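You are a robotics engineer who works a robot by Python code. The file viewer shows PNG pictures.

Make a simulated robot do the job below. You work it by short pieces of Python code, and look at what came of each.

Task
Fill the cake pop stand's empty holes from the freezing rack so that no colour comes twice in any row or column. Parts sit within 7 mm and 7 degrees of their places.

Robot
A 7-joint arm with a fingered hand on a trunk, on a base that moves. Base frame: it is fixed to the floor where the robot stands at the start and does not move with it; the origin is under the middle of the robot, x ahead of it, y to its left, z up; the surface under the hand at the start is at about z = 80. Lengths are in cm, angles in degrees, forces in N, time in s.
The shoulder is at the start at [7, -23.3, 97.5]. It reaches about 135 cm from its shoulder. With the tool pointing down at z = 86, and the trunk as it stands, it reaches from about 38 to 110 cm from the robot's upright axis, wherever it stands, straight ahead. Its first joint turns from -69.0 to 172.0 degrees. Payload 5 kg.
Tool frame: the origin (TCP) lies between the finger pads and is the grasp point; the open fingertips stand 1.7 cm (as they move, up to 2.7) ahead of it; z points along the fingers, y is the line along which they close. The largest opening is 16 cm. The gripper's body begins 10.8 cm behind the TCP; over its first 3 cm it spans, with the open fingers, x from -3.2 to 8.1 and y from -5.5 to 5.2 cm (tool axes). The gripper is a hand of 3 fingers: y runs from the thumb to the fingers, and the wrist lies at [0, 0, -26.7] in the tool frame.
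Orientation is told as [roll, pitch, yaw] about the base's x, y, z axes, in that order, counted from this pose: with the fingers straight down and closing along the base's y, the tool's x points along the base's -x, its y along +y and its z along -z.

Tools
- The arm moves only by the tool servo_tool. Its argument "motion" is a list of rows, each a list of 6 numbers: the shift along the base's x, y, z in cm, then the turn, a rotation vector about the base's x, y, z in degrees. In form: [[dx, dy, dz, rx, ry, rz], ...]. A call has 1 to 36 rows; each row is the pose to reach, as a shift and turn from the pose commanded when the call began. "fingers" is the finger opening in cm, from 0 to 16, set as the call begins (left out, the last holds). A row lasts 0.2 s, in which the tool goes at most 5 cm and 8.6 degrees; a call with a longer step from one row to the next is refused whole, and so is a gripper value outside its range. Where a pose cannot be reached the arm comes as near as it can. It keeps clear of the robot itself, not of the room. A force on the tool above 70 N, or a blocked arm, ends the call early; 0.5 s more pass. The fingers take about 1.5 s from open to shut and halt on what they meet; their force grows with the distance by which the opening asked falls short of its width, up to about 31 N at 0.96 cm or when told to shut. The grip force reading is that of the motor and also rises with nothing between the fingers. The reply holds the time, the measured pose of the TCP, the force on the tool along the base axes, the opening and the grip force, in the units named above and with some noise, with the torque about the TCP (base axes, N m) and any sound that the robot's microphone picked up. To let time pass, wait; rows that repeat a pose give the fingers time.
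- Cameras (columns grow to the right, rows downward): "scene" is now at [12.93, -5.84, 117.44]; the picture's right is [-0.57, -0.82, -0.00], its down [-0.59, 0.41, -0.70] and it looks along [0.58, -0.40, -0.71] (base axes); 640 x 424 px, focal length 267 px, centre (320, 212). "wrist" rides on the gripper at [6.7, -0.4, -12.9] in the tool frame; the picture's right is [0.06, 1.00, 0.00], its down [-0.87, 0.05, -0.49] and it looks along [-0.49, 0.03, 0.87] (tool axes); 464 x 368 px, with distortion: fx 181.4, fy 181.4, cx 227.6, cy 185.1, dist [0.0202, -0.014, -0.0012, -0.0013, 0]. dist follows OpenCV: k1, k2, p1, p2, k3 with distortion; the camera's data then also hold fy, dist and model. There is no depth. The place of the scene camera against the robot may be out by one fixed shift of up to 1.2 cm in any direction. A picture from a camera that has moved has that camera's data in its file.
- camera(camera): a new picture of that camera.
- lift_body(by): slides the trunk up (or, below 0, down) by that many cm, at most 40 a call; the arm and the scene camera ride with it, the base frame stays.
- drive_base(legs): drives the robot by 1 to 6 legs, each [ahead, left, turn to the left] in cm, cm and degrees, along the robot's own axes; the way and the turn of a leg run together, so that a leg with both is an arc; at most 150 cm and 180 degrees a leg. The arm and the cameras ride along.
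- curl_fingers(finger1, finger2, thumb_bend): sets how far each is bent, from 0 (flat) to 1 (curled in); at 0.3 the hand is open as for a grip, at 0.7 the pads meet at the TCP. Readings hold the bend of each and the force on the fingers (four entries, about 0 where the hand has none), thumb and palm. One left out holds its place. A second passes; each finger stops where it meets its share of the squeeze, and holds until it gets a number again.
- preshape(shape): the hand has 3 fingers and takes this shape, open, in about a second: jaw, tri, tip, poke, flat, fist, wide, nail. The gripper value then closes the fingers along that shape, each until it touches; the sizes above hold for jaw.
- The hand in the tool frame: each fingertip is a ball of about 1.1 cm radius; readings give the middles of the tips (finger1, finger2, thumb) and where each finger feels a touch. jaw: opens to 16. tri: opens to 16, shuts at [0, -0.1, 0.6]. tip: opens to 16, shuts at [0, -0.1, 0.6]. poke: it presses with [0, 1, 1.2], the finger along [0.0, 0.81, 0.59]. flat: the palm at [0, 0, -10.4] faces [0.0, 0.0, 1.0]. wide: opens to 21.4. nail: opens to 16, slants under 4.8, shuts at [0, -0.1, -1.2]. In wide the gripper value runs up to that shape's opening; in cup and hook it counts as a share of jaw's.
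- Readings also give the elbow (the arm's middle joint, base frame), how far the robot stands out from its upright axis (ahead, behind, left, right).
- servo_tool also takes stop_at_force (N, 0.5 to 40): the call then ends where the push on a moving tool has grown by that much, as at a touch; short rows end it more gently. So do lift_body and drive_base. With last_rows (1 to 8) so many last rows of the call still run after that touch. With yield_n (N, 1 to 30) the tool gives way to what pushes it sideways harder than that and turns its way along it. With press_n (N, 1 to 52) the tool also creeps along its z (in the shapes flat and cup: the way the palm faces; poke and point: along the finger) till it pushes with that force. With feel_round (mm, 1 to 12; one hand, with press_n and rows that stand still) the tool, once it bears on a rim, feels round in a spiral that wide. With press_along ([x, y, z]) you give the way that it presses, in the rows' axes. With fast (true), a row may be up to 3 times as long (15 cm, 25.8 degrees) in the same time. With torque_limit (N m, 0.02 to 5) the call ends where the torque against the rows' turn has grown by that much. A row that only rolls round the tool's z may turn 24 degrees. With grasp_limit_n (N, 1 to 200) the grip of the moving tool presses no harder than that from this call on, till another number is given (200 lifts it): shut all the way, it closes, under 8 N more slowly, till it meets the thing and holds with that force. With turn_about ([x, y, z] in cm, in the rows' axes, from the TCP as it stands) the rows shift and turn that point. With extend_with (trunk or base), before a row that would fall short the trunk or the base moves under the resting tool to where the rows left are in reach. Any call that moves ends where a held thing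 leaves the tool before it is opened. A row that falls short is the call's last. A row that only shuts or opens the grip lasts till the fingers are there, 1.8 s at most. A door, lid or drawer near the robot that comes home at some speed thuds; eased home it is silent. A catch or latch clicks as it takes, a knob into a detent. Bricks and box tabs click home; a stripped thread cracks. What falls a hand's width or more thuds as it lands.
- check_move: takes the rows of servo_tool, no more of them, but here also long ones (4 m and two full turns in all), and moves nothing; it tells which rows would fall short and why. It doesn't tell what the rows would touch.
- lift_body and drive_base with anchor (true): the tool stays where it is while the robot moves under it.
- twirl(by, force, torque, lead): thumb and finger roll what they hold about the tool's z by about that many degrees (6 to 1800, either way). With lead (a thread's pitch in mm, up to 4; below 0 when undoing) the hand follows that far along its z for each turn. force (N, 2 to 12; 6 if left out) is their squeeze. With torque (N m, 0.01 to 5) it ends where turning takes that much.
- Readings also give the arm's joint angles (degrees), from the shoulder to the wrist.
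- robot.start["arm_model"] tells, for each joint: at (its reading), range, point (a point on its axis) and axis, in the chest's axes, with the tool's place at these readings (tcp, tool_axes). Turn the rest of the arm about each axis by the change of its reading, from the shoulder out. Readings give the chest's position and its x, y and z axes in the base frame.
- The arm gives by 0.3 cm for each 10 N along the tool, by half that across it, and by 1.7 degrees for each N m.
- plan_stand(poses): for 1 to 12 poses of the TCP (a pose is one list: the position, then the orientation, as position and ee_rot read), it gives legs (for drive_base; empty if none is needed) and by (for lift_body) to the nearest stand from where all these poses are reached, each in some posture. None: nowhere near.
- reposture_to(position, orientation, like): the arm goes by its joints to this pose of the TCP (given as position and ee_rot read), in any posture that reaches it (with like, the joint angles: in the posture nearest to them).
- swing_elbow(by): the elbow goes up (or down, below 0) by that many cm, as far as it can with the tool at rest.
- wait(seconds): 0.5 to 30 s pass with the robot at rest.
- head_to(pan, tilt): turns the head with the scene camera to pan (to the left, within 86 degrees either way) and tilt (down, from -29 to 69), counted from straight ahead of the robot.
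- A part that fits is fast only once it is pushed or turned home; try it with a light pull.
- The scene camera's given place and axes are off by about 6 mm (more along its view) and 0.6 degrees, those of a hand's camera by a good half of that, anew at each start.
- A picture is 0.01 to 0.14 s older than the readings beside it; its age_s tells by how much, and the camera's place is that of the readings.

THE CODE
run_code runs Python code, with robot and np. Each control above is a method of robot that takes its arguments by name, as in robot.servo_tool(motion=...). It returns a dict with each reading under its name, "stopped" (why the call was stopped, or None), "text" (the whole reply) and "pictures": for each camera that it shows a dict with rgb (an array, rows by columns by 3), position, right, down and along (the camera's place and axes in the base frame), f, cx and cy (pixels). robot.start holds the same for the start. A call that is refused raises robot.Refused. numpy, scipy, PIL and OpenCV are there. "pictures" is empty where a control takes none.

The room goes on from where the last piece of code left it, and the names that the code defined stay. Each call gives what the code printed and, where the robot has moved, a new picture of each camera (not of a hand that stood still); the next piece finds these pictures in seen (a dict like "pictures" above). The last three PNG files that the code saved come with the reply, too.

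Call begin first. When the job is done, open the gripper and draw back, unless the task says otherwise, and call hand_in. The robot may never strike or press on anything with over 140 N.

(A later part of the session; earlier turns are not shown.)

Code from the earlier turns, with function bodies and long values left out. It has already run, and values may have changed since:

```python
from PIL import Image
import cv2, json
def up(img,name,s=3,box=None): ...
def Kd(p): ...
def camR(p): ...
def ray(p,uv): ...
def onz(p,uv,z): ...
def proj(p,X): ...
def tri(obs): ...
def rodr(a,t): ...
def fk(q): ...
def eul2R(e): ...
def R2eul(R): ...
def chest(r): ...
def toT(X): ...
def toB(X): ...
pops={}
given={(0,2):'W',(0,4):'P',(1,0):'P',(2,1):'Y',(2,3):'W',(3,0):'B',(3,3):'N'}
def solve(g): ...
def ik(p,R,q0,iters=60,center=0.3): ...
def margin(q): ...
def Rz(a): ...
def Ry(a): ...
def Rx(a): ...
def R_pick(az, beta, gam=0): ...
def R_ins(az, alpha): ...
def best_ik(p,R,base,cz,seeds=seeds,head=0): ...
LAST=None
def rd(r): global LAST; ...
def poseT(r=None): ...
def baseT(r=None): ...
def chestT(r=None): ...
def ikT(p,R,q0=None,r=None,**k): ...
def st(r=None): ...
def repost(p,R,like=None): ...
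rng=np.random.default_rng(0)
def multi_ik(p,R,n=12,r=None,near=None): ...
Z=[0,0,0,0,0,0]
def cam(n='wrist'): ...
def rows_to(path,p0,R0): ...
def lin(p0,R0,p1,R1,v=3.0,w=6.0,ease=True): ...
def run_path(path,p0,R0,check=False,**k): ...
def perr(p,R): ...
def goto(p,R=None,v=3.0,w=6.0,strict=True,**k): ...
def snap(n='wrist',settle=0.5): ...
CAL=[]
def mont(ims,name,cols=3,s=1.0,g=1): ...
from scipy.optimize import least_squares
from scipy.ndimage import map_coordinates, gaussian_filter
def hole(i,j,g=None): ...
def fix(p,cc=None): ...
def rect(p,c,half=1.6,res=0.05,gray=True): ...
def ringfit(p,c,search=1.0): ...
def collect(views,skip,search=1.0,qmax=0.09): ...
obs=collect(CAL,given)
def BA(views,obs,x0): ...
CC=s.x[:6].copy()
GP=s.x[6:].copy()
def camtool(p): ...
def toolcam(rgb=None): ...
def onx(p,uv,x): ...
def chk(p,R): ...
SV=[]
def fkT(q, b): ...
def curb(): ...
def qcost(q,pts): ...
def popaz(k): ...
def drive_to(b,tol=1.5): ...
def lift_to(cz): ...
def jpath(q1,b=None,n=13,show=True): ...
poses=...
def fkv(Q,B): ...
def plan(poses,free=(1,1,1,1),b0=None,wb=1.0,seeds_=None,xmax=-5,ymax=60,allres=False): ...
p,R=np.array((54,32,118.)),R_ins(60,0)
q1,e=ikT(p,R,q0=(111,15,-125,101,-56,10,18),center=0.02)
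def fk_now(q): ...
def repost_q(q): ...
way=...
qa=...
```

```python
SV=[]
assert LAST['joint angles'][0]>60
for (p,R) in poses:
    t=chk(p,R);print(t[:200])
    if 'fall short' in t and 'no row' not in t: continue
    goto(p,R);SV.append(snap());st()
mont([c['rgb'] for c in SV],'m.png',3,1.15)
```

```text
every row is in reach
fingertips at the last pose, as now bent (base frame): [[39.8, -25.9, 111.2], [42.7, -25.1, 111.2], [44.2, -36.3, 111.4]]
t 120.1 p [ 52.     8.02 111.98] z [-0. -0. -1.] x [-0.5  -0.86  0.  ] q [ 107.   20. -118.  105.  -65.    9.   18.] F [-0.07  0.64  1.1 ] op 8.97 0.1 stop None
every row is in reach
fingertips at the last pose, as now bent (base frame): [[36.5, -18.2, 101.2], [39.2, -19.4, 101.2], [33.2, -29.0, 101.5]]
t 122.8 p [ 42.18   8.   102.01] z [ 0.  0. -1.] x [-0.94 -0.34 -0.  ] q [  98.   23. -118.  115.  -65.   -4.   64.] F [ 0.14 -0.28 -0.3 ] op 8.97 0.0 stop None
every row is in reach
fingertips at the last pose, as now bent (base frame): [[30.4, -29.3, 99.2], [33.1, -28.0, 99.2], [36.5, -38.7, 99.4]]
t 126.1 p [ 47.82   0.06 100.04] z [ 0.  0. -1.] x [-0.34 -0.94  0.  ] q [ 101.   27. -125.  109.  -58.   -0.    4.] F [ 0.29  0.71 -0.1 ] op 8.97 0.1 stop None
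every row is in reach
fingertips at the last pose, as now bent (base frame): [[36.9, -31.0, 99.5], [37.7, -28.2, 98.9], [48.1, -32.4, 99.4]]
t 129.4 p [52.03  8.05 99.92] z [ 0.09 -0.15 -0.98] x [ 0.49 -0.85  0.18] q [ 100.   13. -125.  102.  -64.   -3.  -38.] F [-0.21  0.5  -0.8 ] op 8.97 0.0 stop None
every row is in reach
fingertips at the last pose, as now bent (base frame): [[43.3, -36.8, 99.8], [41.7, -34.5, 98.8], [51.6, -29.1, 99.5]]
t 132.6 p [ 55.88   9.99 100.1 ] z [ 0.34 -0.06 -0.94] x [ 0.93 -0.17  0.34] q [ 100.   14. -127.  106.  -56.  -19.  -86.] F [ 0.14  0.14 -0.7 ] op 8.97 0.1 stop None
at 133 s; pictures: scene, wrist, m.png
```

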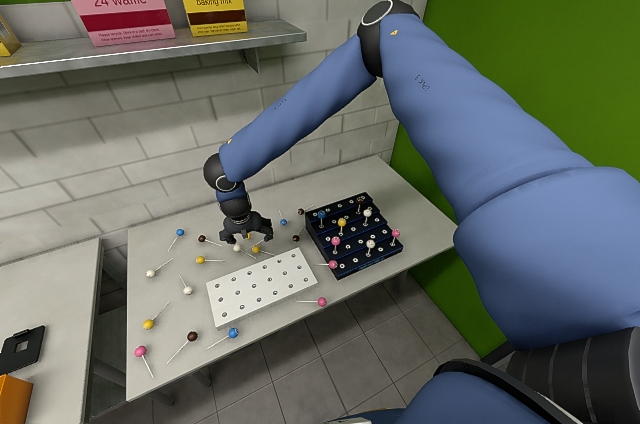

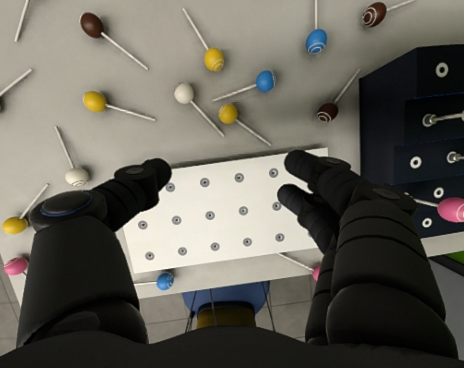

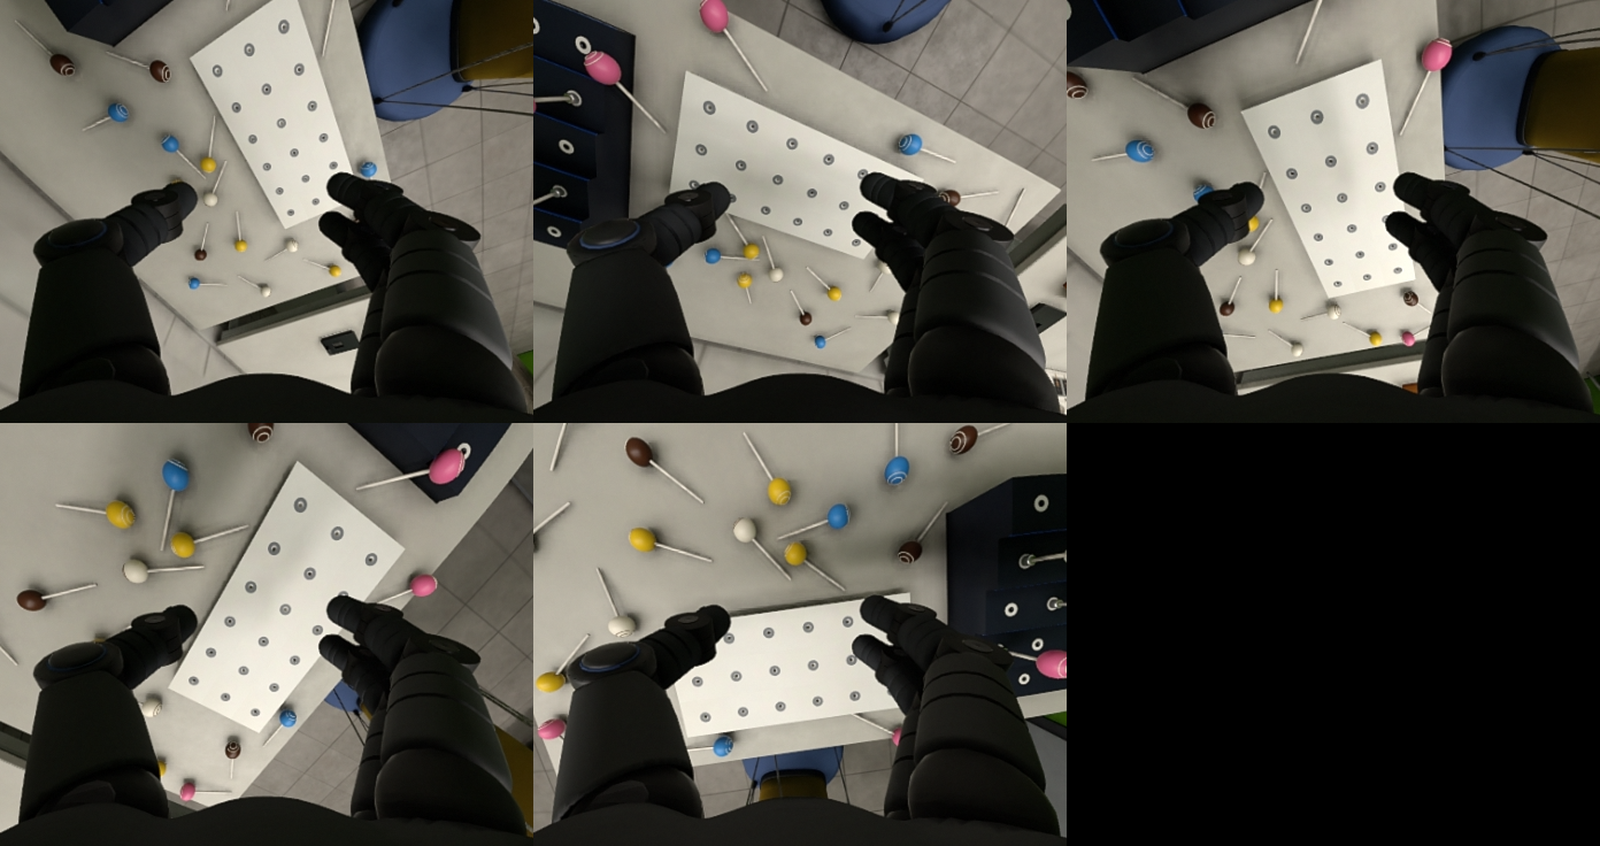

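```python
def samp(p,uv,order=1):
    img=p['rgb'].astype(float)
    return np.stack([map_coordinates(img[...,k],[uv[...,1],uv[...,0]],order=order,mode='nearest') for k in range(3)],-1)
def basis(d):
    a=np.cross(d,[0.3,0.5,0.81]);a/=np.linalg.norm(a);return a,np.cross(d,a)
def ballfit(p,c,rad=1.7,span=(0.6,0.3,0.2),fixang=False):
    o=p['position'];d=c-o;D=np.linalg.norm(d);d/=D;ang=np.arcsin(rad/D)
    ph=np.linspace(0,2*np.pi,72,endpoint=False);img=p['rgb']
    for sp in span:
        a,b=basis(d);s=np.linspace(1-sp,1+sp,41)*ang
        V=np.cos(s)[None,:,None]*d+np.sin(s)[None,:,None]*(np.cos(ph)[:,None,None]*a+np.sin(ph)[:,None,None]*b)
        uv=proj(p,(o+V*20).reshape(-1,3)).reshape(72,41,2);I=samp(p,uv)
        ch=(I+12)/(I+12).sum(-1,keepdims=True)
        Fe=np.concatenate([ch*600,np.log(I.mean(-1,keepdims=True)+25)*70],-1)
        g=np.linalg.norm(np.gradient(gaussian_filter(Fe,(0,1,0)),axis=1),axis=-1);g[:,:2]=0;g[:,-2:]=0
        k=g.argmax(1);ii=np.arange(72);k=np.clip(k,1,39)
        den=g[ii,k-1]-2*g[ii,k]+g[ii,k+1];dk=np.where(np.abs(den)>1e-9,0.5*(g[ii,k-1]-g[ii,k+1])/np.where(den==0,1,den),0).clip(-1,1)
        se=s[k]+dk*(s[1]-s[0]);E=np.cos(se)[:,None]*d+np.sin(se)[:,None]*(np.cos(ph)[:,None]*a+np.sin(ph)[:,None]*b)
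        u=uv[ii,k];ok=(u[:,0]>1)&(u[:,0]<img.shape[1]-2)&(u[:,1]>1)&(u[:,1]<img.shape[0]-2);E=E[ok]
        if len(E)<20: return None
        best=(-1,None)
        for _ in range(200):
            T=E[rng.choice(len(E),3,replace=False)];n=np.cross(T[1]-T[0],T[2]-T[0]);n/=np.linalg.norm(n)+1e-12;n*=np.sign(n@d)
            an=np.arccos(np.clip(T[0]@n,-1,1))
            if abs(an/np.arcsin(rad/D)-1)>0.2: continue
            inl=np.abs(np.arccos(np.clip(E@n,-1,1))-an)<0.6/p['f']
            if inl.sum()>best[0]: best=(inl.sum(),inl)
        if best[1] is None: return None
        inl=best[1];n=np.linalg.lstsq(E[inl],np.ones(inl.sum()),rcond=None)[0];ang=np.arccos(min(1,1/np.linalg.norm(n)));d=n/np.linalg.norm(n)
    return dict(d=d,ang=ang,n=int(inl.sum()),uv=proj(p,o+d*20),E=proj(p,o+E[inl]*20))
def stickfit(p,c,tip,s0=0.3,s1=0.92,wid=(6,2.5)):
    o=p['position'];A=np.array(c,float);B=np.array(tip,float)
    a=A-o;a/=np.linalg.norm(a);b=B-o;b/=np.linalg.norm(b)
    dA=np.linalg.norm(A-o);dB=np.linalg.norm(B-o);H,Wd=p['rgb'].shape[:2]
    for w in wid:
        n=np.cross(a,b);n/=np.linalg.norm(n)
        t=np.linspace(s0,s1,30);Xs=a*dA*(1-t[:,None])+b*dB*t[:,None];dist=np.linalg.norm(Xs,axis=1);V=Xs/dist[:,None]
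        off=np.arange(-w-5,w+5.01,0.25)/p['f']
        U=V[:,None]+off[None,:,None]*n;uv=proj(p,(o+U*20).reshape(-1,3)).reshape(30,-1,2);I=samp(p,uv).mean(-1)
        pts=[];hw=0.2/dist*p['f']*4
        for i in range(30):
            if not(2<uv[i,len(off)//2,0]<Wd-3 and 1<uv[i,len(off)//2,1]<H-2): continue
            sg=max(3,hw[i]*0.8);rsp=-gaussian_filter(I[i],sg,order=2,mode='nearest');rsp[:20]=-9;rsp[-20:]=-9;k=rsp.argmax()
            if k<=20 or k>=len(off)-21: continue
            dk=0.5*(rsp[k-1]-rsp[k+1])/(rsp[k-1]-2*rsp[k]+rsp[k+1]);v=V[i]+(off[k]+dk*0.25/p['f'])*n;pts.append(v/np.linalg.norm(v))
        if len(pts)<8: return None
        pts=np.array(pts);best=(-1,None)
        for _ in range(100):
            T=pts[rng.choice(len(pts),2,replace=False)];m=np.cross(*T);m/=np.linalg.norm(m)
            if abs(m@a)>2.5/p['f']*max(1,20/dA): continue
            inl=np.abs(pts@m)<0.5/p['f']
            if inl.sum()>best[0]: best=(inl.sum(),inl)
        if best[1] is None: return None
        m=np.linalg.svd(np.vstack([pts[best[1]],a]))[2][-1]
        a=a-(a@m)*m;a/=np.linalg.norm(a);b=b-(b@m)*m;b/=np.linalg.norm(b)
    n=np.cross(a,b);n/=np.linalg.norm(n);e=np.cross(n,b)
    s=np.arange(-14,14.01,0.25)/p['f'];hw=0.2/dB
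    prof=lambda q:samp(p,proj(p,o+(b+s[:,None]*e+q*n)*20)).mean(-1)
    sd=hw+2.0/p['f'];mid=(prof(0)*2+prof(hw*0.4)+prof(-hw*0.4))/4;ridge=mid-0.5*(prof(sd)+prof(-sd))
    g=-gaussian_filter(ridge,3,order=1,mode='nearest');g[:3]=0;g[-3:]=0;k=int(np.clip(g.argmax(),1,len(s)-2))
    dk=0.5*(g[k-1]-g[k+1])/(g[k-1]-2*g[k]+g[k+1]-1e-9);v=b+(s[k]+dk*0.25/p['f'])*e;v/=np.linalg.norm(v)
    return dict(n=n,v=v,uv=proj(p,o+v*20),inl=int(best[0]),g=g[k],pts=proj(p,o+pts[best[1]]*20))
# rack rings
pf=fix(SV[0]);cor=onz(pf,np.array([(217,70),(250,49),(284,27),(291,212)])/1.15,84.0);print(cor)
RP=np.array([56.0,-6,84.0,0,6.4,6.4,0.0])
```

```text
[[53.94 -4.11 84.  ]
 [47.89 -4.09 84.  ]
 [42.11 -4.12 84.  ]
 [53.38 25.44 84.  ]]
at 133 s; pictures: none, as the robot has not moved
```

```python
RP=np.array([42.0,25.6,84.0,0.5,5.97,5.97,0.0])
def rackfit(p,c,search=0.8):
    if (c-p['position'])@p['along']<3: return None
    uv=proj(p,c)
    if not(8<uv[0]<456 and 8<uv[1]<360): return None
    c2=c.copy()
    for half in (1.3+search,1.4,1.3):
        gx,gy,im=rect(p,c2,half,0.05);r=np.hypot(gx,gy)
        if np.isnan(im[r<half]).any(): return None
        rim=im[(r>half-0.15)&(r<half)];bg=np.median(rim)
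        if half<1.35 and (rim.std()>5 or bg<150): return None
        w=np.clip((bg-im)/bg,0.08,0.25)-0.08;w[r>half]=0;w=np.nan_to_num(w)
        if w.sum()<5: return None
        c2=c2+np.array([(w*gx).sum(),(w*gy).sum(),0])/w.sum()
    return dict(X=c2,uv=proj(p,c2))
obsR=[]
for k,p in enumerate(SV):
    pf=fix(p)
    for i in range(3):
        for j in range(6):
            f=rackfit(pf,hole(i,j,RP))
            if f: obsR.append((k,i,j,f))
obs2=collect(SV,given);print(len(obsR),len(obs2))
def f(x):
    ps=[fix(p,x[:6]) for p in CAL];pv=[fix(p,x[:6]) for p in SV];rp=np.r_[x[13:17],x[10],x[11],0]
    return np.concatenate([proj(ps[k],hole(i,j,x[6:13]))-o['uv'] for k,i,j,o in obs]+[proj(pv[k],hole(i,j,rp))-o['uv'] for k,i,j,o in obsR]+[proj(pv[k],hole(i,j,x[6:13]))-o['uv'] for k,i,j,o in obs2]+[x[:3]/0.4*0.3,x[3:6]/0.4*0.3])
s=least_squares(f,np.r_[CC,GP,RP[:4]],loss='soft_l1',f_scale=0.5);print(s.x,np.sqrt(np.mean(s.fun**2)))
res=s.fun[:-6].reshape(-1,2);lab=[('c',o[0]) for o in obs]+[('r',o[0]) for o in obsR]+[('s',o[0]) for o in obs2]
for l in sorted(set(lab)):
    m=[n for n,o in enumerate(lab) if o==l];print(l,len(m),res[m].mean(0),res[m].std(0))
CC=s.x[:6].copy();GP=s.x[6:13].copy();RP=np.r_[s.x[13:17],s.x[10],s.x[11],0]
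```

```text
66 6
[  0.2    0.11   0.17   0.33   0.07  -0.24  41.35 -19.42  83.75   1.11   5.98   5.98   1.59  41.36  25.49  83.3    1.23] 0.384895833393859
('c', 0) 15 [-0.09 -0.46] [0.11 0.16]
('c', 1) 16 [-0.04 -0.12] [0.05 0.14]
('c', 2) 14 [-0.19  0.35] [0.04 0.14]
('c', 3) 11 [0.24 0.69] [0.19 0.14]
('c', 4) 7 [0.36 0.13] [0.08 0.23]
('c', 5) 5 [-0.74 -0.83] [0.23 0.27]
('c', 6) 8 [0.82 0.31] [0.18 0.04]
('c', 7) 13 [-0.21 -0.15] [0.06 0.17]
('r', 0) 16 [-0.35  0.07] [0.14 0.06]
('r', 1) 7 [-0.02  0.13] [0.06 0.04]
('r', 2) 16 [0.26 0.13] [0.1  0.07]
('r', 3) 16 [ 0.55 -0.34] [0.17 0.22]
('r', 4) 11 [-0.74 -0.05] [0.04 0.07]
('s', 1) 2 [-0.09 -0.05] [0.05 0.22]
('s', 4) 4 [ 0.13 -0.13] [0.14 0.34]
at 133 s; pictures: none, as the robot has not moved
```

```python
def tri_rays(rs):
    A=np.zeros((3,3));b=np.zeros(3)
    for o,v in rs:
        M=np.eye(3)-np.outer(v,v);A+=M;b+=M@o
    X=np.linalg.solve(A,b);return X,[np.linalg.norm(np.cross(X-o,v)) for o,v in rs]
def overlay(p,items,s=3,box=None):
    im=cv2.resize(p['rgb'],None,fx=s,fy=s,interpolation=cv2.INTER_CUBIC).copy()
    for uv,col,r in items:
        for u in np.atleast_2d(uv):
            if np.all(np.abs(u)<3000): cv2.circle(im,(int(round((u[0]+0.5)*s-0.5)),int(round((u[1]+0.5)*s-0.5))),r,col,1 if r>1 else -1)
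    if box: im=im[int(box[1]*s):int(box[3]*s),int(box[0]*s):int(box[2]*s)]
    return im
# hand-picked pixels in views 0,3,4 (montage scale 1.15)
def mp(k,uv): return np.array(uv)/1.15-np.array([(k%3)*464,(k//3)*368])
man={'Y2':{4:((779,491),(745,433)),3:((121,514),(57,505))},'W2':{4:((745,530),(790,579)),3:((135,571),(204,568))},'Y3':{4:((795,554),(844,589)),3:((183,545),(247,526)),0:((208,165),(214,117))},
'B2':{4:((838,516),(779,539)),3:((176,474),(162,549)),0:((170,144),(204,178))},'N3':{4:((910,552),(947,503)),0:((161,71),(108,54)),2:((1202,115),(1136,81))},'N1':{4:((639,452),(703,502)),3:((31,600),(96,585)),0:((201,254),(206,224))},
'P2':{1:((603,68),(666,131)),3:((447,466),(357,489))},'P3':{1:((714,15),(766,90)),2:((1437,55),(1401,134))}}
items={k:[] for k in range(5)}
for n,d in man.items():
    rb=[];rt=[];an=[]
    B0,_=tri([(fix(SV[k]),mp(k,v[0])) for k,v in d.items()]);T0,_=tri([(fix(SV[k]),mp(k,v[1])) for k,v in d.items()])
    for k in d:
        pf=fix(SV[k]);bf=ballfit(pf,B0,1.6);sf=stickfit(pf,B0,T0)
        if bf: rb.append((pf['position'],bf['d']));an.append(bf['ang']);items[k].append((bf['E'],(255,0,0),1))
        if sf: rt.append((pf['position'],sf['v']));items[k]+=[(sf['pts'],(0,0,255),1),(sf['uv'],(255,0,0),4)]
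    B,eb=tri_rays(rb);T,et=tri_rays(rt) if len(rt)>1 else (T0,[9])
    print(n,B,T,'L %.2f'%np.linalg.norm(B-T),'R',np.array([np.sin(a)*np.linalg.norm(B-o) for a,(o,_) in zip(an,rb)]),np.array(eb),np.array(et))
    pops[n]=dict(ball=B,tip=T)
Image.fromarray(np.vstack([overlay(SV[k],items[k],3.5,(0,0,464,190)) for k in (3,4)])).save('w.png')
```

```text
Y2 [72.27  9.64 83.44] [80.31 13.39 82.4 ] L 8.94 R [1.45 1.42] [0.03 0.03] [0.04 0.04]
W2 [67.78 14.8  83.81] [61.    9.5  81.77] L 8.85 R [1.42 1.5 ] [0.03 0.03] [0. 0.]
Y3 [64.43  8.35 82.02] [57.25  0.6  83.91] L 10.73 R [1.52 1.48 1.43] [0.04 0.1  0.07] [0.03 0.08 0.11]
B2 [68.8   1.8  82.13] [65.89 13.01 82.84] L 11.61 R [1.41 1.46 1.36] [0.02 0.13 0.11] [0.34 0.22 0.55]
N3 [62.92 -8.66 81.84] [ 67.49 -13.28  83.39] L 6.68 R [1.41 1.37 1.43] [0.04 0.06 0.02] [1.15 2.61 2.31]
N1 [78.02 26.36 84.36] [72.39 20.25 82.51] L 8.51 R [1.31 1.31 1.21] [0.04 0.07 0.1 ] [0.04 0.1  0.14]
P2 [ 42.53 -15.99  85.17] [ 48.53 -11.87  79.1 ] L 9.48 R [1.75 1.73] [0.03 0.03] [0.52 0.52]
P3 [32.26 -6.44 81.9 ] [37.1   1.62 80.26] L 9.53 R [1.54 1.62] [0.01 0.01] [0.03 0.03]
at 133 s; pictures: w.png
```

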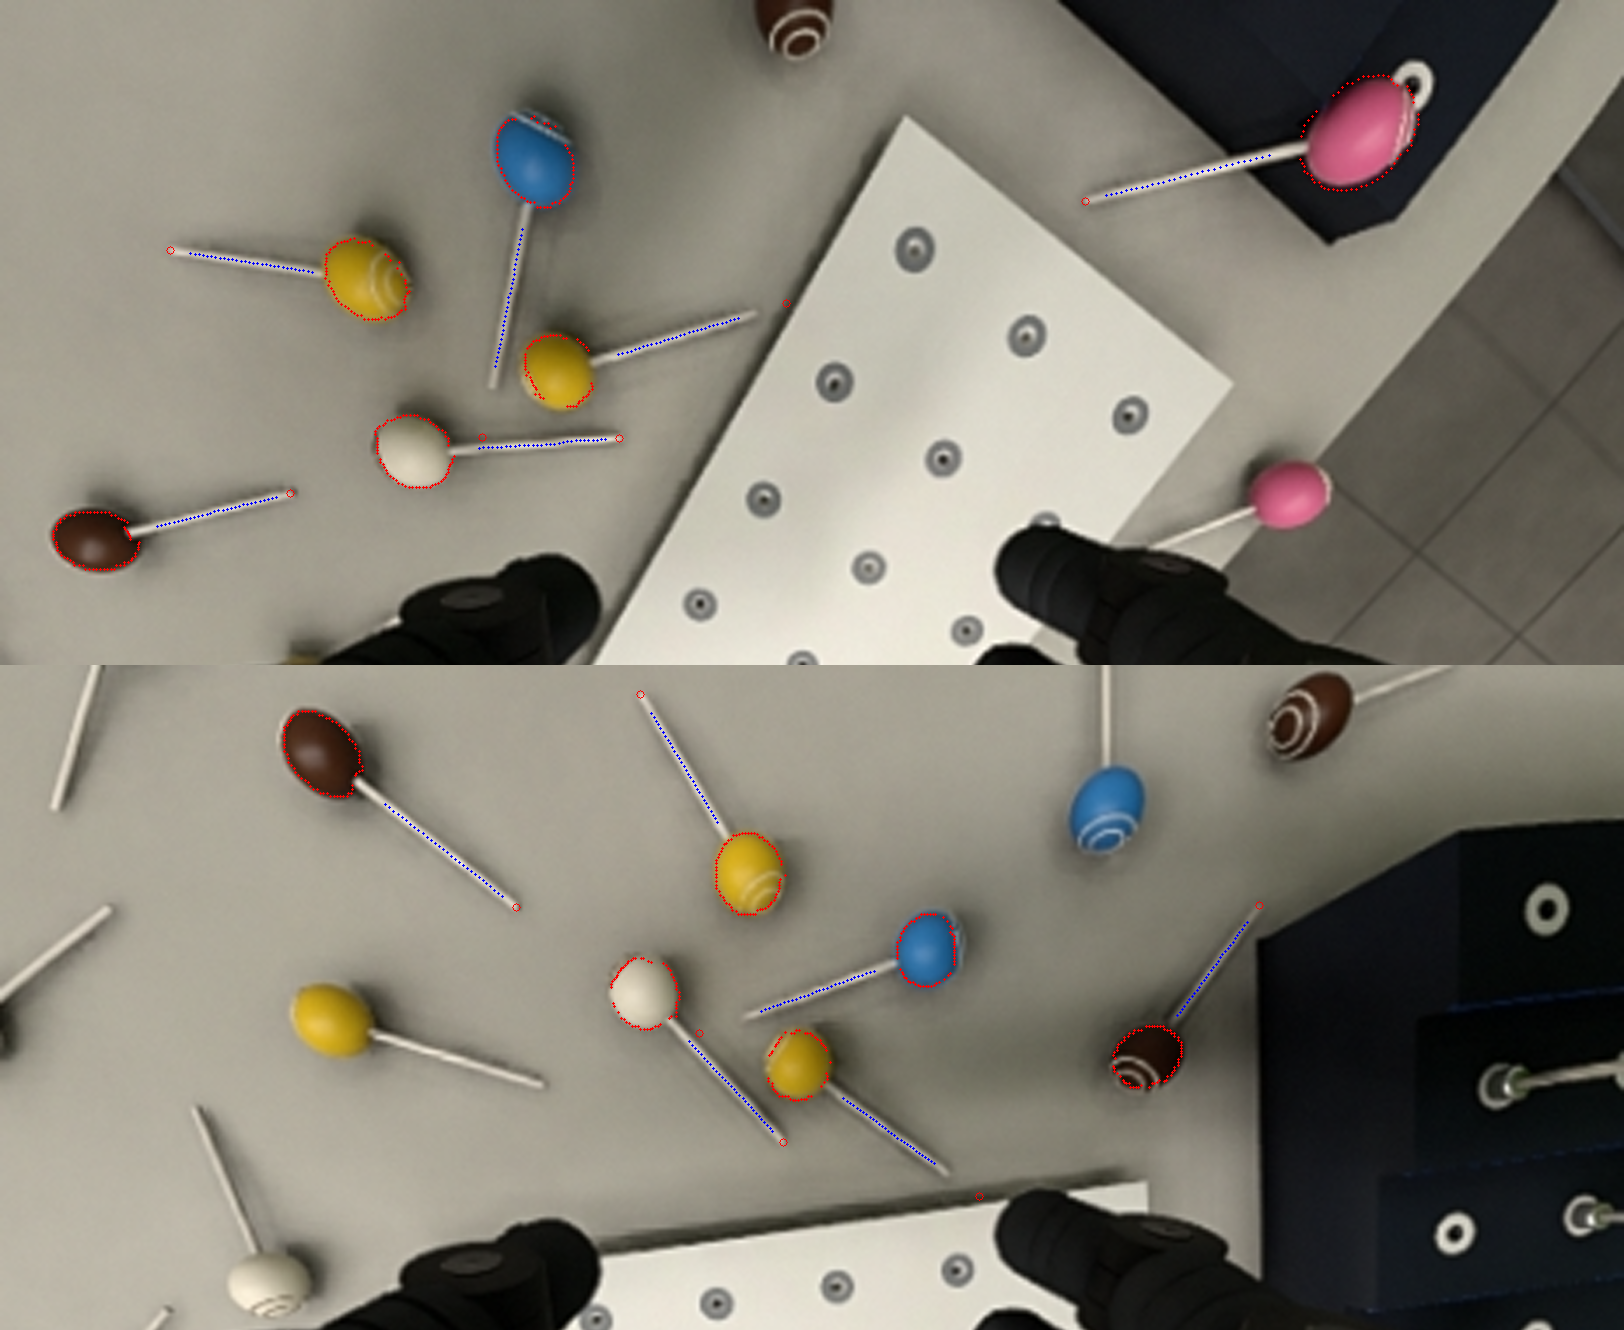

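```python
def hand_spheres(o,n=5):
    s=(o-3.4)/2;out=[]
    chains=[[(x,2.75+s,0.62,1.1),(x,3.9+0.8*s,-2.4,1.35),(x,5.1+0.4*s,-6.2,1.65),(x*1.07,3.5,-12,1.9)] for x in (1.5,-1.5)]+[[(0,-2.9-s,0.55,1.1),(0,-3.85-0.8*s,-2.6,1.45),(0,-5.8-0.4*s,-6.2,1.8),(0,-3.5,-12,2.1)]]
    for c in chains:
        c=np.array(c)
        for a,b in zip(c[:-1],c[1:]): out+=[a+(b-a)*t for t in np.arange(n)/n]
        out.append(c[-1])
    out+=[(0,y,-14,3.7) for y in (-2.2,0,2.2)]+[(6.9,-0.4,-13.9,2.5),(4.5,-0.4,-14.5,1.8),(0,0,-19,4),(0,0,-24,4.5),(0,0,-29,5)]
    return np.array(out,float)
RB=1.55;LP=9.5;BH=7.2
def pop_spheres(b,t):
    b=np.array(b);t=np.array(t);return np.array([np.r_[b,RB]]+[np.r_[b+(t-b)*s,0.2] for s in np.linspace(0.2,1,16)])
def clear(p,R,o,obs):
    H=hand_spheres(o);Pw=p+H[:,:3]@R.T
    d=np.linalg.norm(Pw[:,None]-obs[None,:,:3],axis=2)-H[:,3:4]-obs[None,:,3];return d.min()
def stand_obs(occ): return np.vstack([pop_spheres(hole(*h)+[0,0,BH],hole(*h)) for h in occ])
BT=np.array([0,0.17,0.8])
def ins_clear(h,occ,az,al,lift=0.5,o=3.6):
    R=R_ins(az,al);p=hole(*h)+[0,0,BH+lift]-R@BT;ob=stand_obs(occ)
    return min(clear(p+d,R,o,ob) for d in [np.zeros(3),np.array([0,0,1.5]),np.array([0,0,3.]),-R[:,2]*1.5,-R[:,2]*3])
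AZS=np.arange(-60,91,10)
for al in (45,55):
  for order_j in ([0,1,2,3,4],[4,3,2,1,0]):
    occ=list(given);out=[]
    for i in range(4,-1,-1):
        for j in order_j:
            if (i,j) in given: continue
            cs=np.array([ins_clear((i,j),occ,az,al) for az in AZS]);k=(np.minimum(cs,1.5)-np.abs(AZS-20)*0.001).argmax()
            out.append('%d%d:%d/%.1f'%(i,j,AZS[k],cs[k]));occ.append((i,j))
    print(al,' '.join(out))
```

```text
45 40:10/1.9 41:50/1.5 42:50/1.5 43:10/1.0 44:50/1.5 31:10/1.0 32:60/1.1 34:50/1.5 20:-30/1.2 22:60/1.1 24:50/1.5 11:50/1.5 12:10/1.0 13:50/1.5 14:10/1.0 00:20/3.3 01:60/1.1 03:60/1.1
45 44:20/2.1 43:-40/1.7 42:70/1.7 41:70/1.7 40:-40/1.7 34:50/1.5 32:-30/1.2 31:70/0.4 24:50/1.5 22:60/1.1 20:-30/1.2 14:10/1.9 13:-30/1.2 12:-30/1.2 11:60/1.1 03:60/1.1 01:-30/1.2 00:-30/1.2
55 40:0/2.0 41:50/1.7 42:50/1.7 43:10/1.1 44:50/1.7 31:10/1.1 32:60/0.5 34:50/1.7 20:-40/1.4 22:60/0.5 24:50/1.7 11:50/1.7 12:10/1.1 13:50/1.7 14:10/1.1 00:20/3.3 01:60/0.5 03:60/0.5
55 44:20/1.8 43:-40/1.4 42:-40/1.7 41:-40/1.7 40:-40/1.4 34:50/1.7 32:-40/1.4 31:0/0.2 24:50/1.7 22:60/0.5 20:-40/1.4 14:0/2.0 13:-40/1.4 12:-40/1.4 11:60/0.5 03:60/0.5 01:-40/1.4 00:-40/1.4
at 133 s; pictures: none, as the robot has not moved
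```

```python
ZT=80.0
def R_grasp(axis,alpha=45,gam=9,psi=0):
    # axis: unit vector ball->tip ; tool z lies alpha from it, camera on stick side; gam rolls about the stick
    az=np.degrees(np.arctan2(axis[1],axis[0]));el=np.degrees(np.arcsin(-axis[2]))
    R=R_pick(az,90-el-alpha)@Rz(psi)
    Rr=rodr(axis,np.radians(gam))@R
    if (Rr[2,1]-R[2,1])*gam<0: Rr=rodr(axis,-np.radians(gam))@R
    return Rr
def popaxis(k):
    d=pops[k]['tip']-pops[k]['ball'];return d/np.linalg.norm(d)
def flat(k):
    b=pops[k]['ball'].copy();d=pops[k]['tip']-b;d[2]=0;d/=np.linalg.norm(d);b[2]=ZT+RB
    dz=RB-0.2;pops[k]=dict(ball=b,tip=b+d*np.sqrt(LP**2-dz**2)-[0,0,dz])
# reset rough places from the survey pictures with known height
for n,d in man.items():
    if n=='P2': continue
    pops[n]=dict(ball=np.mean([onz(fix(SV[k]),mp(k,v[0]),ZT+RB) for k,v in d.items()],0),tip=np.mean([onz(fix(SV[k]),mp(k,v[1]),ZT+0.2) for k,v in d.items()],0))
    print(n,pops[n],np.linalg.norm(pops[n]['ball']-pops[n]['tip']))
for n,k,a,b_ in [('W3',4,(622,625),(599,569)),('Y1',4,(642,539),(711,561)),('B3',0,(118,111),(84,130)),('N2',0,(62,66),(17,21)),('B4',1,(910,144),(956,162))]:
    pops[n]=dict(ball=onz(fix(SV[k]),mp(k,a),ZT+RB),tip=onz(fix(SV[k]),mp(k,b_),ZT+0.2));print(n,pops[n],np.linalg.norm(pops[n]['ball']-pops[n]['tip']))
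for n in ['B1','W1','Y4','P1','N4']:
    pops[n]['ball']+=[0,-0.5,0];pops[n]['tip']+=[0,-0.5,0]
for n in pops:
    if n!='P2': flat(n)
k='W3';R=R_grasp(popaxis(k));pg=pops[k]['ball']-R@BT
H=hand_spheres(4.6);print('low',((pg+H[:,:3]@R.T)[:,2]-H[:,3])[[0,16,32]]-ZT)
pv=pg-R[:,2]*4+[0,0,3]
c,qs,b=plan([(pg,R),(pg+[0,0,20],R)]);print(c,np.round(qs),b);jpath(qs[1],b)
```

```text
Y2 {'ball': array([73.29,  9.7 , 81.55]), 'tip': array([81.86, 13.65, 80.2 ])} 9.537696175498958
W2 {'ball': array([68.79, 15.41, 81.55]), 'tip': array([61.17,  9.67, 80.2 ])} 9.630403250686756
Y3 {'ball': array([64.65,  8.5 , 81.55]), 'tip': array([58.75,  1.29, 80.2 ])} 9.415967565704438
B2 {'ball': array([69.12,  1.61, 81.55]), 'tip': array([67.44, 10.76, 80.2 ])} 9.404816512923212
N3 {'ball': array([62.88, -8.71, 81.55]), 'tip': array([ 69.69, -15.06,  80.2 ])} 9.408144521888019
N1 {'ball': array([80.01, 28.1 , 81.55]), 'tip': array([73.72, 21.18, 80.2 ])} 9.455436779687474
P3 {'ball': array([32.27, -6.56, 81.55]), 'tip': array([37.08,  1.53, 80.2 ])} 9.510352642726636
W3 {'ball': array([57.09, 35.96, 81.55]), 'tip': array([65.89, 38.36, 80.2 ])} 9.2155800265388
Y1 {'ball': array([68.96, 30.08, 81.55]), 'tip': array([65.23, 21.31, 80.2 ])} 9.631504330603434
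B3 {'ball': array([73.87, -7.21, 81.55]), 'tip': array([83.24, -7.95, 80.2 ])} 9.49911701932217
N2 {'ball': array([ 77.33, -16.68,  81.55]), 'tip': array([ 79.96, -25.53,  80.2 ])} 9.329473323253527
B4 {'ball': array([34.8 , 24.35, 81.55]), 'tip': array([34.  , 34.02, 80.2 ])} 9.798585423908184
low [1.97 0.2  0.08]
0.42252898376971815 [[  80.    7. -122.   85.  -40.  -42. -130.]
 [  97.    8. -119.   98.  -55.  -34. -115.]] [-29.41  28.19  -2.51 147.79]
tcp [46.66 23.48 96.94] [ 56.56  36.07 102.15] elbow [ 30.77  -9.08 152.94] [ 32.26  -3.03 155.95] wrist [ 37.49  24.8  121.95] [ 40.33  34.68 123.27]
at 133 s; pictures: none, as the robot has not moved
```

```python
def path_ok(q1,b=None,hang=0):
    b=curb() if b is None else b;qa=np.array(LAST['joint angles']);worst=99
    for s in np.linspace(0,1,21):
        pp,RR,pts=fkT(qa+(q1-qa)*s,b);H=hand_spheres(5,2);Pw=pp+H[:,:3]@RR.T;rr=H[:,3]
        if hang is not None and np.ndim(hang): Pw=np.vstack([Pw,pp+RR@hang]);rr=np.r_[rr,0.3]
        near=(Pw[:,0]>30)&(Pw[:,0]<76)&(Pw[:,1]<-9)&(Pw[:,1]>-54)
        floor=np.where(near,99.5,np.where(Pw[:,1]>62,100,87))
        worst=min(worst,(Pw[:,2]-rr-floor).min(),pts[3,1]+84,pts[5,1]+84,(95-Pw[:,0]).min()+5)
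        for x in (pts[3],pts[4],pts[5]):
            if x[2]>138: worst=min(worst,78-x[0])
    return worst
def repost_safe(p,R,q,hang=0,need=3):
    q1,e=ikT(p,R,q0=q,center=0);assert e<0.3,e
    w=path_ok(q1,hang=hang);assert w>need,('path',w)
    try: repost(p,R,q1)
    except robot.Refused as ex:
        print('refused',ex);qa=np.array(LAST['joint angles'])
        for s in (1/3,2/3): repost_q(qa+(q1-qa)*s)
        repost(p,R,q1)
    if LAST['stopped']: print(LAST['text']);raise RuntimeError('stopped')
goto(poseT()[0]+[0,0,4]);drive_to(b);lift_to(b[3])
repost_safe(pg+[0,0,20],R,qs[1]);st()
goto(pv,R,fingers=5.5);st()
V=snap();pf=fix(V);bf=ballfit(pf,pops[k]['ball'],RB,span=(0.9,0.4,0.2));
B=pf['position']+bf['d']*(ZT+RB-pf['position'][2])/bf['d'][2];print(B,np.sin(bf['ang'])*np.linalg.norm(B-pf['position']),bf['n'])
sf=stickfit(pf,B,pops[k]['tip']+B-pops[k]['ball'])
T=pf['position']+sf['v']*(ZT+0.2-pf['position'][2])/sf['v'][2];print(T,np.linalg.norm(T-B),sf['inl'])
Image.fromarray(overlay(V,[(bf['E'],(255,0,0),1),(sf['pts'],(0,0,255),1),(sf['uv'],(255,0,0),4)],5,(100,20,360,220))).save('w.png')
```

```text
t 139.3 p [ 56.47  36.   102.07] z [ 0.61  0.05 -0.79] x [0.74 0.32 0.59] q [  97.    9. -119.   99.  -56.  -35. -115.] F [ 0.07 -0.21  0.6 ] op 8.97 0.1 stop None
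t 141.9 p [54.26 35.87 88.27] z [ 0.61  0.06 -0.79] x [0.74 0.31 0.59] q [  88.    7. -124.   94.  -46.  -42. -120.] F [0.43 0.56 0.5 ] op 5.38 0.1 stop None
[57.01 35.87 81.55] 1.5811102311158693 54
[66.13 38.55 80.2 ] 9.604898751485472 30
at 142 s; pictures: scene, wrist, w.png
```

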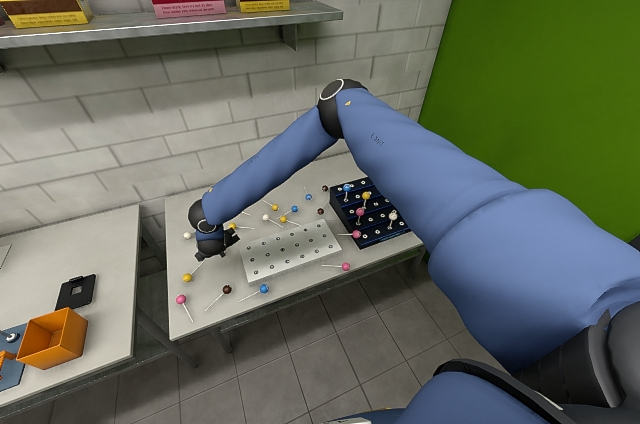

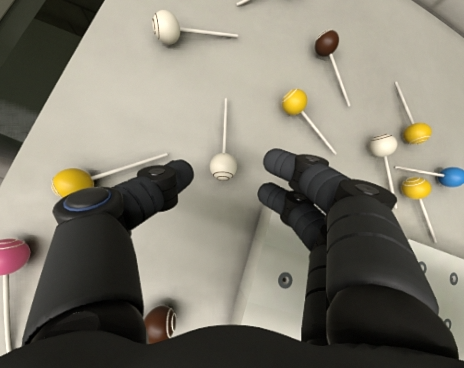

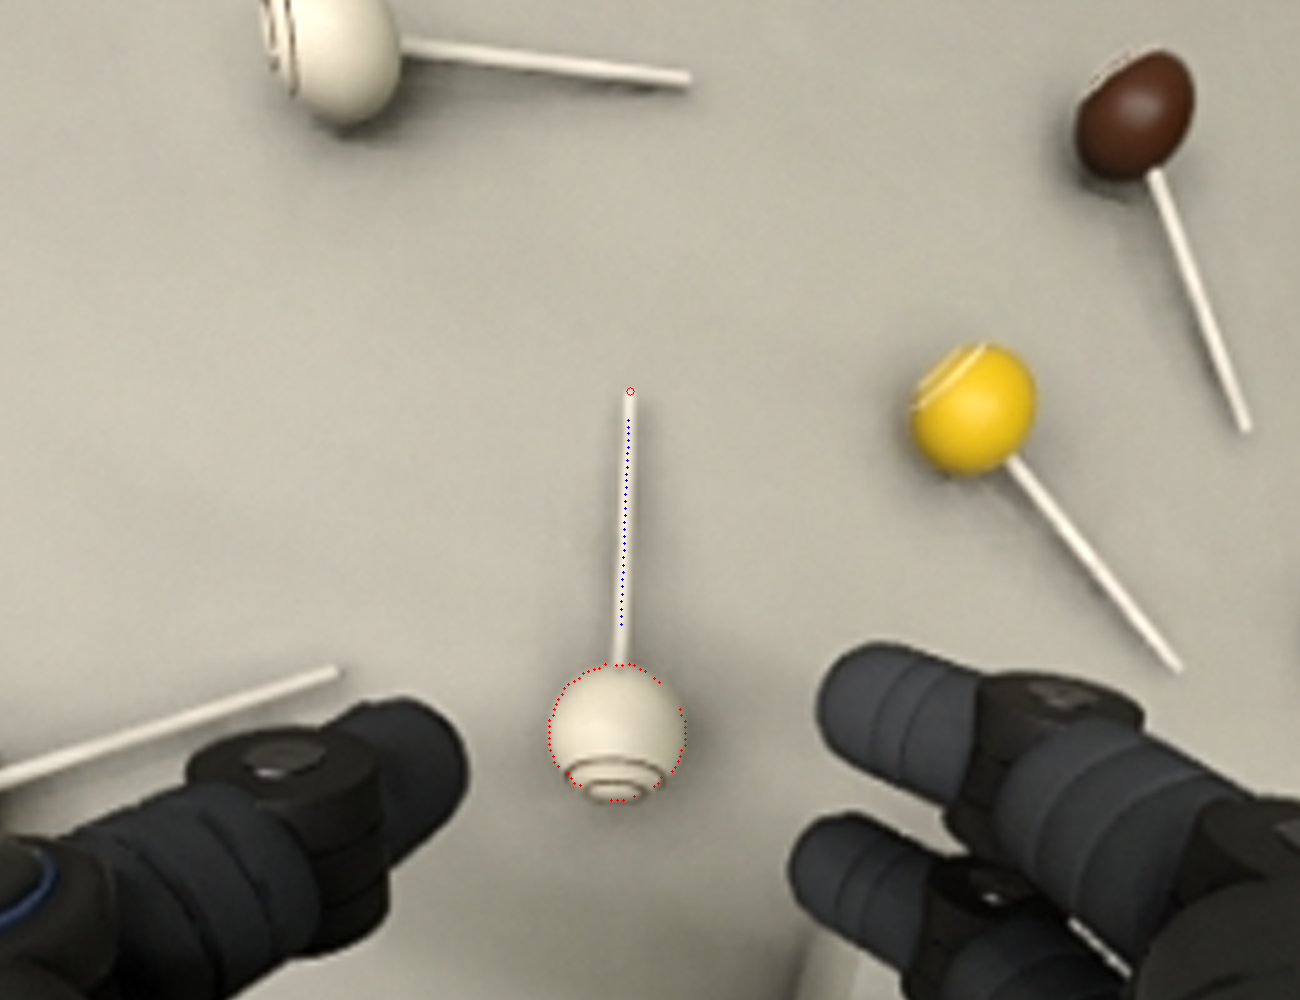

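```python
RB=1.57;LP=9.55
def box_d(Pw,c,yaw,half):
    L=np.abs((Pw-c)@Rz(yaw))-half;return np.linalg.norm(np.maximum(L,0),axis=1)+np.minimum(L.max(1),0)
def env_clear(p,R,o,skip=None,detail=False):
    H=hand_spheres(o);Pw=p+H[:,:3]@R.T;r_=H[:,3];out={}
    out['rack']=(box_d(Pw,hole(1,2.5,RP)*[1,1,0]+[0,0,80],RP[3],np.array([9.3,18.3,3.45]))-r_).min()
    out['stand']=min((box_d(Pw,hole((i+4)/2,2)*[1,1,0]+[0,0,80],GP[3],np.array([(5-i)*3+0.3,15.6,hole(i,0)[2]-80]))-r_).min() for i in range(5))
    out['upr']=clear(p,R,o,stand_obs(list(given)+filled))
    for n,v in pops.items():
        if n!=skip: out[n]=clear(p,R,o,pop_spheres(v['ball'],v['tip']))
    kk=min(out,key=out.get);return (out[kk],kk)
filled=[]
pops[k]=dict(ball=B,tip=T);flat(k)
R=R_grasp(popaxis(k));pg=pops[k]['ball']-R@BT
print(env_clear(pg,R,4.4,k))
goto(pg+[0,0,3.0],R,fingers=4.4);st()
goto(pg+[0,0,0.6],R,v=1.0,stop_at_force=3);st()
V=snap();pf=fix(V);bf=ballfit(pf,pops[k]['ball'],RB)
B=pf['position']+bf['d']*(ZT+RB-pf['position'][2])/bf['d'][2];print(B,np.sin(bf['ang'])*np.linalg.norm(B-pf['position']),bf['n'])
p0,R0=poseT();print('ball in tool',R0.T@(B-p0))
r=goto(pg+[0,0,-0.4],R,v=0.12,stop_at_force=2.5,strict=False);print(r['text'])
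p0,R0=poseT();print(p0-pg,(p0+np.array(r['fingertips'])@R0.T)[:,2]-1.1)
```

```text
(np.float64(0.7756322954156123), 'rack')
t 143.2 p [56.53 35.96 85.02] z [ 0.61  0.06 -0.79] x [0.73 0.34 0.59] q [  86.    6. -127.   89.  -41.  -40. -125.] F [0.57 0.99 0.2 ] op 4.06 0.0 stop None
t 144.8 p [56.26 35.97 82.91] z [ 0.61  0.06 -0.79] x [0.74 0.33 0.59] q [  84.    7. -126.   87.  -40.  -41. -127.] F [-0.71 -0.28  0.1 ] op 4.27 0.0 stop None
[57.04 35.8  81.57] 1.5972290133940772 51
ball in tool [-0.26  0.2   1.51]
t: 147.2
position: [65.64, -13.94, 82.53]
ee_rot: [10.8, 36.3, 159.1]
ft_force: [0.3, 0.9, 1.1]
wrist_torque: [0.05, -0.04, 0.0]
opening: 4.27
finger_force: 0.0
shape: jaw
bend: [0.59, 0.59, 0.59]
finger forces: [0.0, 0.0, 0.0, 0.1, 1.0, 0.0]
fingertips: [[1.38, 3.21, 0.6], [-1.44, 3.21, 0.59], [-0.01, -3.39, 0.47]]
touch: [-, -, [-0.68, -3.8, 1.88]]
joint angles: [83.2, 6.5, -125.9, 86.9, -39.2, -40.8, -127.2]
elbow: [22.22, -23.08, 138.91]
joints allow a turn about the tool's z of: [330.0, -60.0]
trunk travel left (down, up): [-86.7, 7.3]
robot x, y, heading: [-1.0, 40.75, -46.9]
stands out: [89.9, 28.0, 28.0, 35.9]
chest position: [-0.87, 40.06, 147.62]
chest axes: [[0.6853, -0.7283, -0.0051], [0.7283, 0.6853, 0.0017], [0.0023, -0.0049, 1.0]]
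head pan, tilt: [-20.0, 44.9]
stopped in row 7: the force on the tool changed by as much as was asked; the commanded pose now lies on the row's line, as far along as the tool got
[0.05 0.18 0.35] [82.26 80.6  80.54]
at 147 s; pictures: scene, wrist
```

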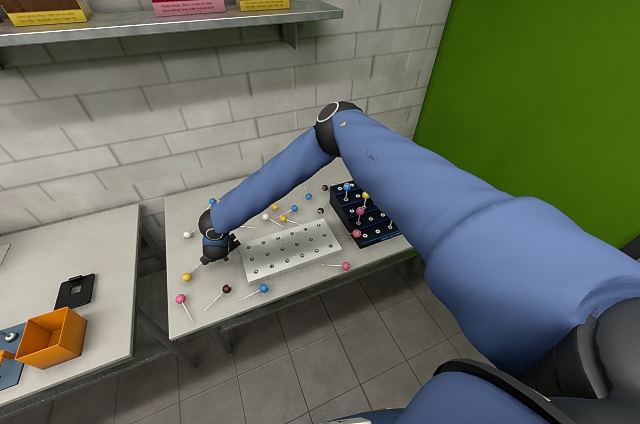

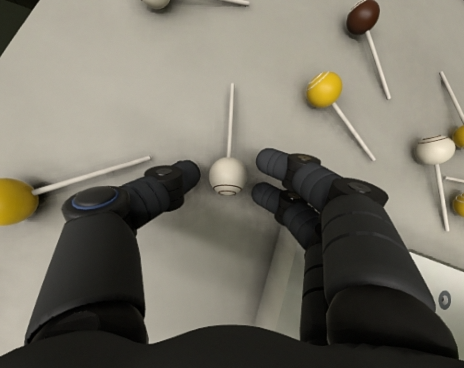

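```python
p0,R0=poseT();print('ball in tool',R0.T@(B-p0))
def shift(d,n=1,**k):
    d=toB(np.array(d,float));return rd(robot.servo_tool(motion=[[float(x) for x in d*(i+1)/n]+[0,0,0] for i in range(n)],**k))
shift([0,0,0.03])
r=rd(robot.servo_tool(motion=[Z]*3,fingers=0,grasp_limit_n=6));print(r['text'])
r=rd(robot.wait(seconds=1));print(r['text'])
V=snap();up(V['rgb'],'w.png',5,(100,40,360,240))
```

```text
ball in tool [-0.31  0.35  1.05]
t: 149.3
position: [65.56, -13.92, 82.41]
ee_rot: [10.9, 36.3, 159.4]
ft_force: [-0.1, 0.3, 0.4]
mean force: [-0.16, -0.09, 0.48]
wrist_torque: [0.01, -0.01, 0.02]
opening: 2.11
finger_force: 4.7
shape: jaw
bend: [0.65, 0.64, 0.65]
finger forces: [1.9, 2.4, 0.0, 0.0, 4.4, 0.1]
fingertips: [[1.53, 2.15, 0.63], [-1.51, 2.26, 0.6], [0.04, -2.27, 0.56]]
touch: [[0.96, 1.45, 0.81], [-0.98, 1.58, 0.76], [-0.13, -1.29, 0.72]]
joint angles: [83.2, 6.5, -125.9, 86.9, -39.4, -40.8, -127.1]
elbow: [22.22, -23.08, 138.91]
joints allow a turn about the tool's z of: [330.0, -60.0]
trunk travel left (down, up): [-86.7, 7.3]
robot x, y, heading: [-1.0, 40.75, -46.9]
stands out: [89.4, 28.0, 28.0, 35.9]
chest position: [-0.87, 40.06, 147.62]
chest axes: [[0.6853, -0.7283, -0.0051], [0.7283, 0.6853, 0.0017], [0.0023, -0.0049, 1.0]]
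head pan, tilt: [-20.0, 44.9]
t: 150.3
position: [65.55, -13.93, 82.41]
ee_rot: [10.9, 36.3, 159.4]
ft_force: [-0.3, 0.9, 0.7]
mean force: [0.08, -0.08, 0.66]
wrist_torque: [0.0, 0.0, 0.0]
opening: 2.04
finger_force: 4.6
shape: jaw
bend: [0.65, 0.64, 0.65]
finger forces: [1.9, 2.7, 0.0, 0.0, 4.9, 0.1]
fingertips: [[1.53, 2.15, 0.63], [-1.56, 2.36, 0.64], [0.04, -2.27, 0.56]]
touch: [[0.88, 1.37, 0.85], [-0.98, 1.62, 0.78], [-0.11, -1.34, 0.73]]
joint angles: [83.2, 6.5, -125.9, 86.9, -39.4, -40.8, -127.1]
elbow: [22.22, -23.08, 138.91]
trunk travel left (down, up): [-86.7, 7.3]
robot x, y, heading: [-1.0, 40.75, -46.9]
stands out: [89.4, 28.0, 28.0, 35.9]
chest position: [-0.87, 40.06, 147.62]
chest axes: [[0.6852, -0.7283, -0.0051], [0.7283, 0.6852, 0.0017], [0.0023, -0.0049, 1.0]]
head pan, tilt: [-20.0, 44.9]
at 151 s; pictures: scene, wrist, w.png
```

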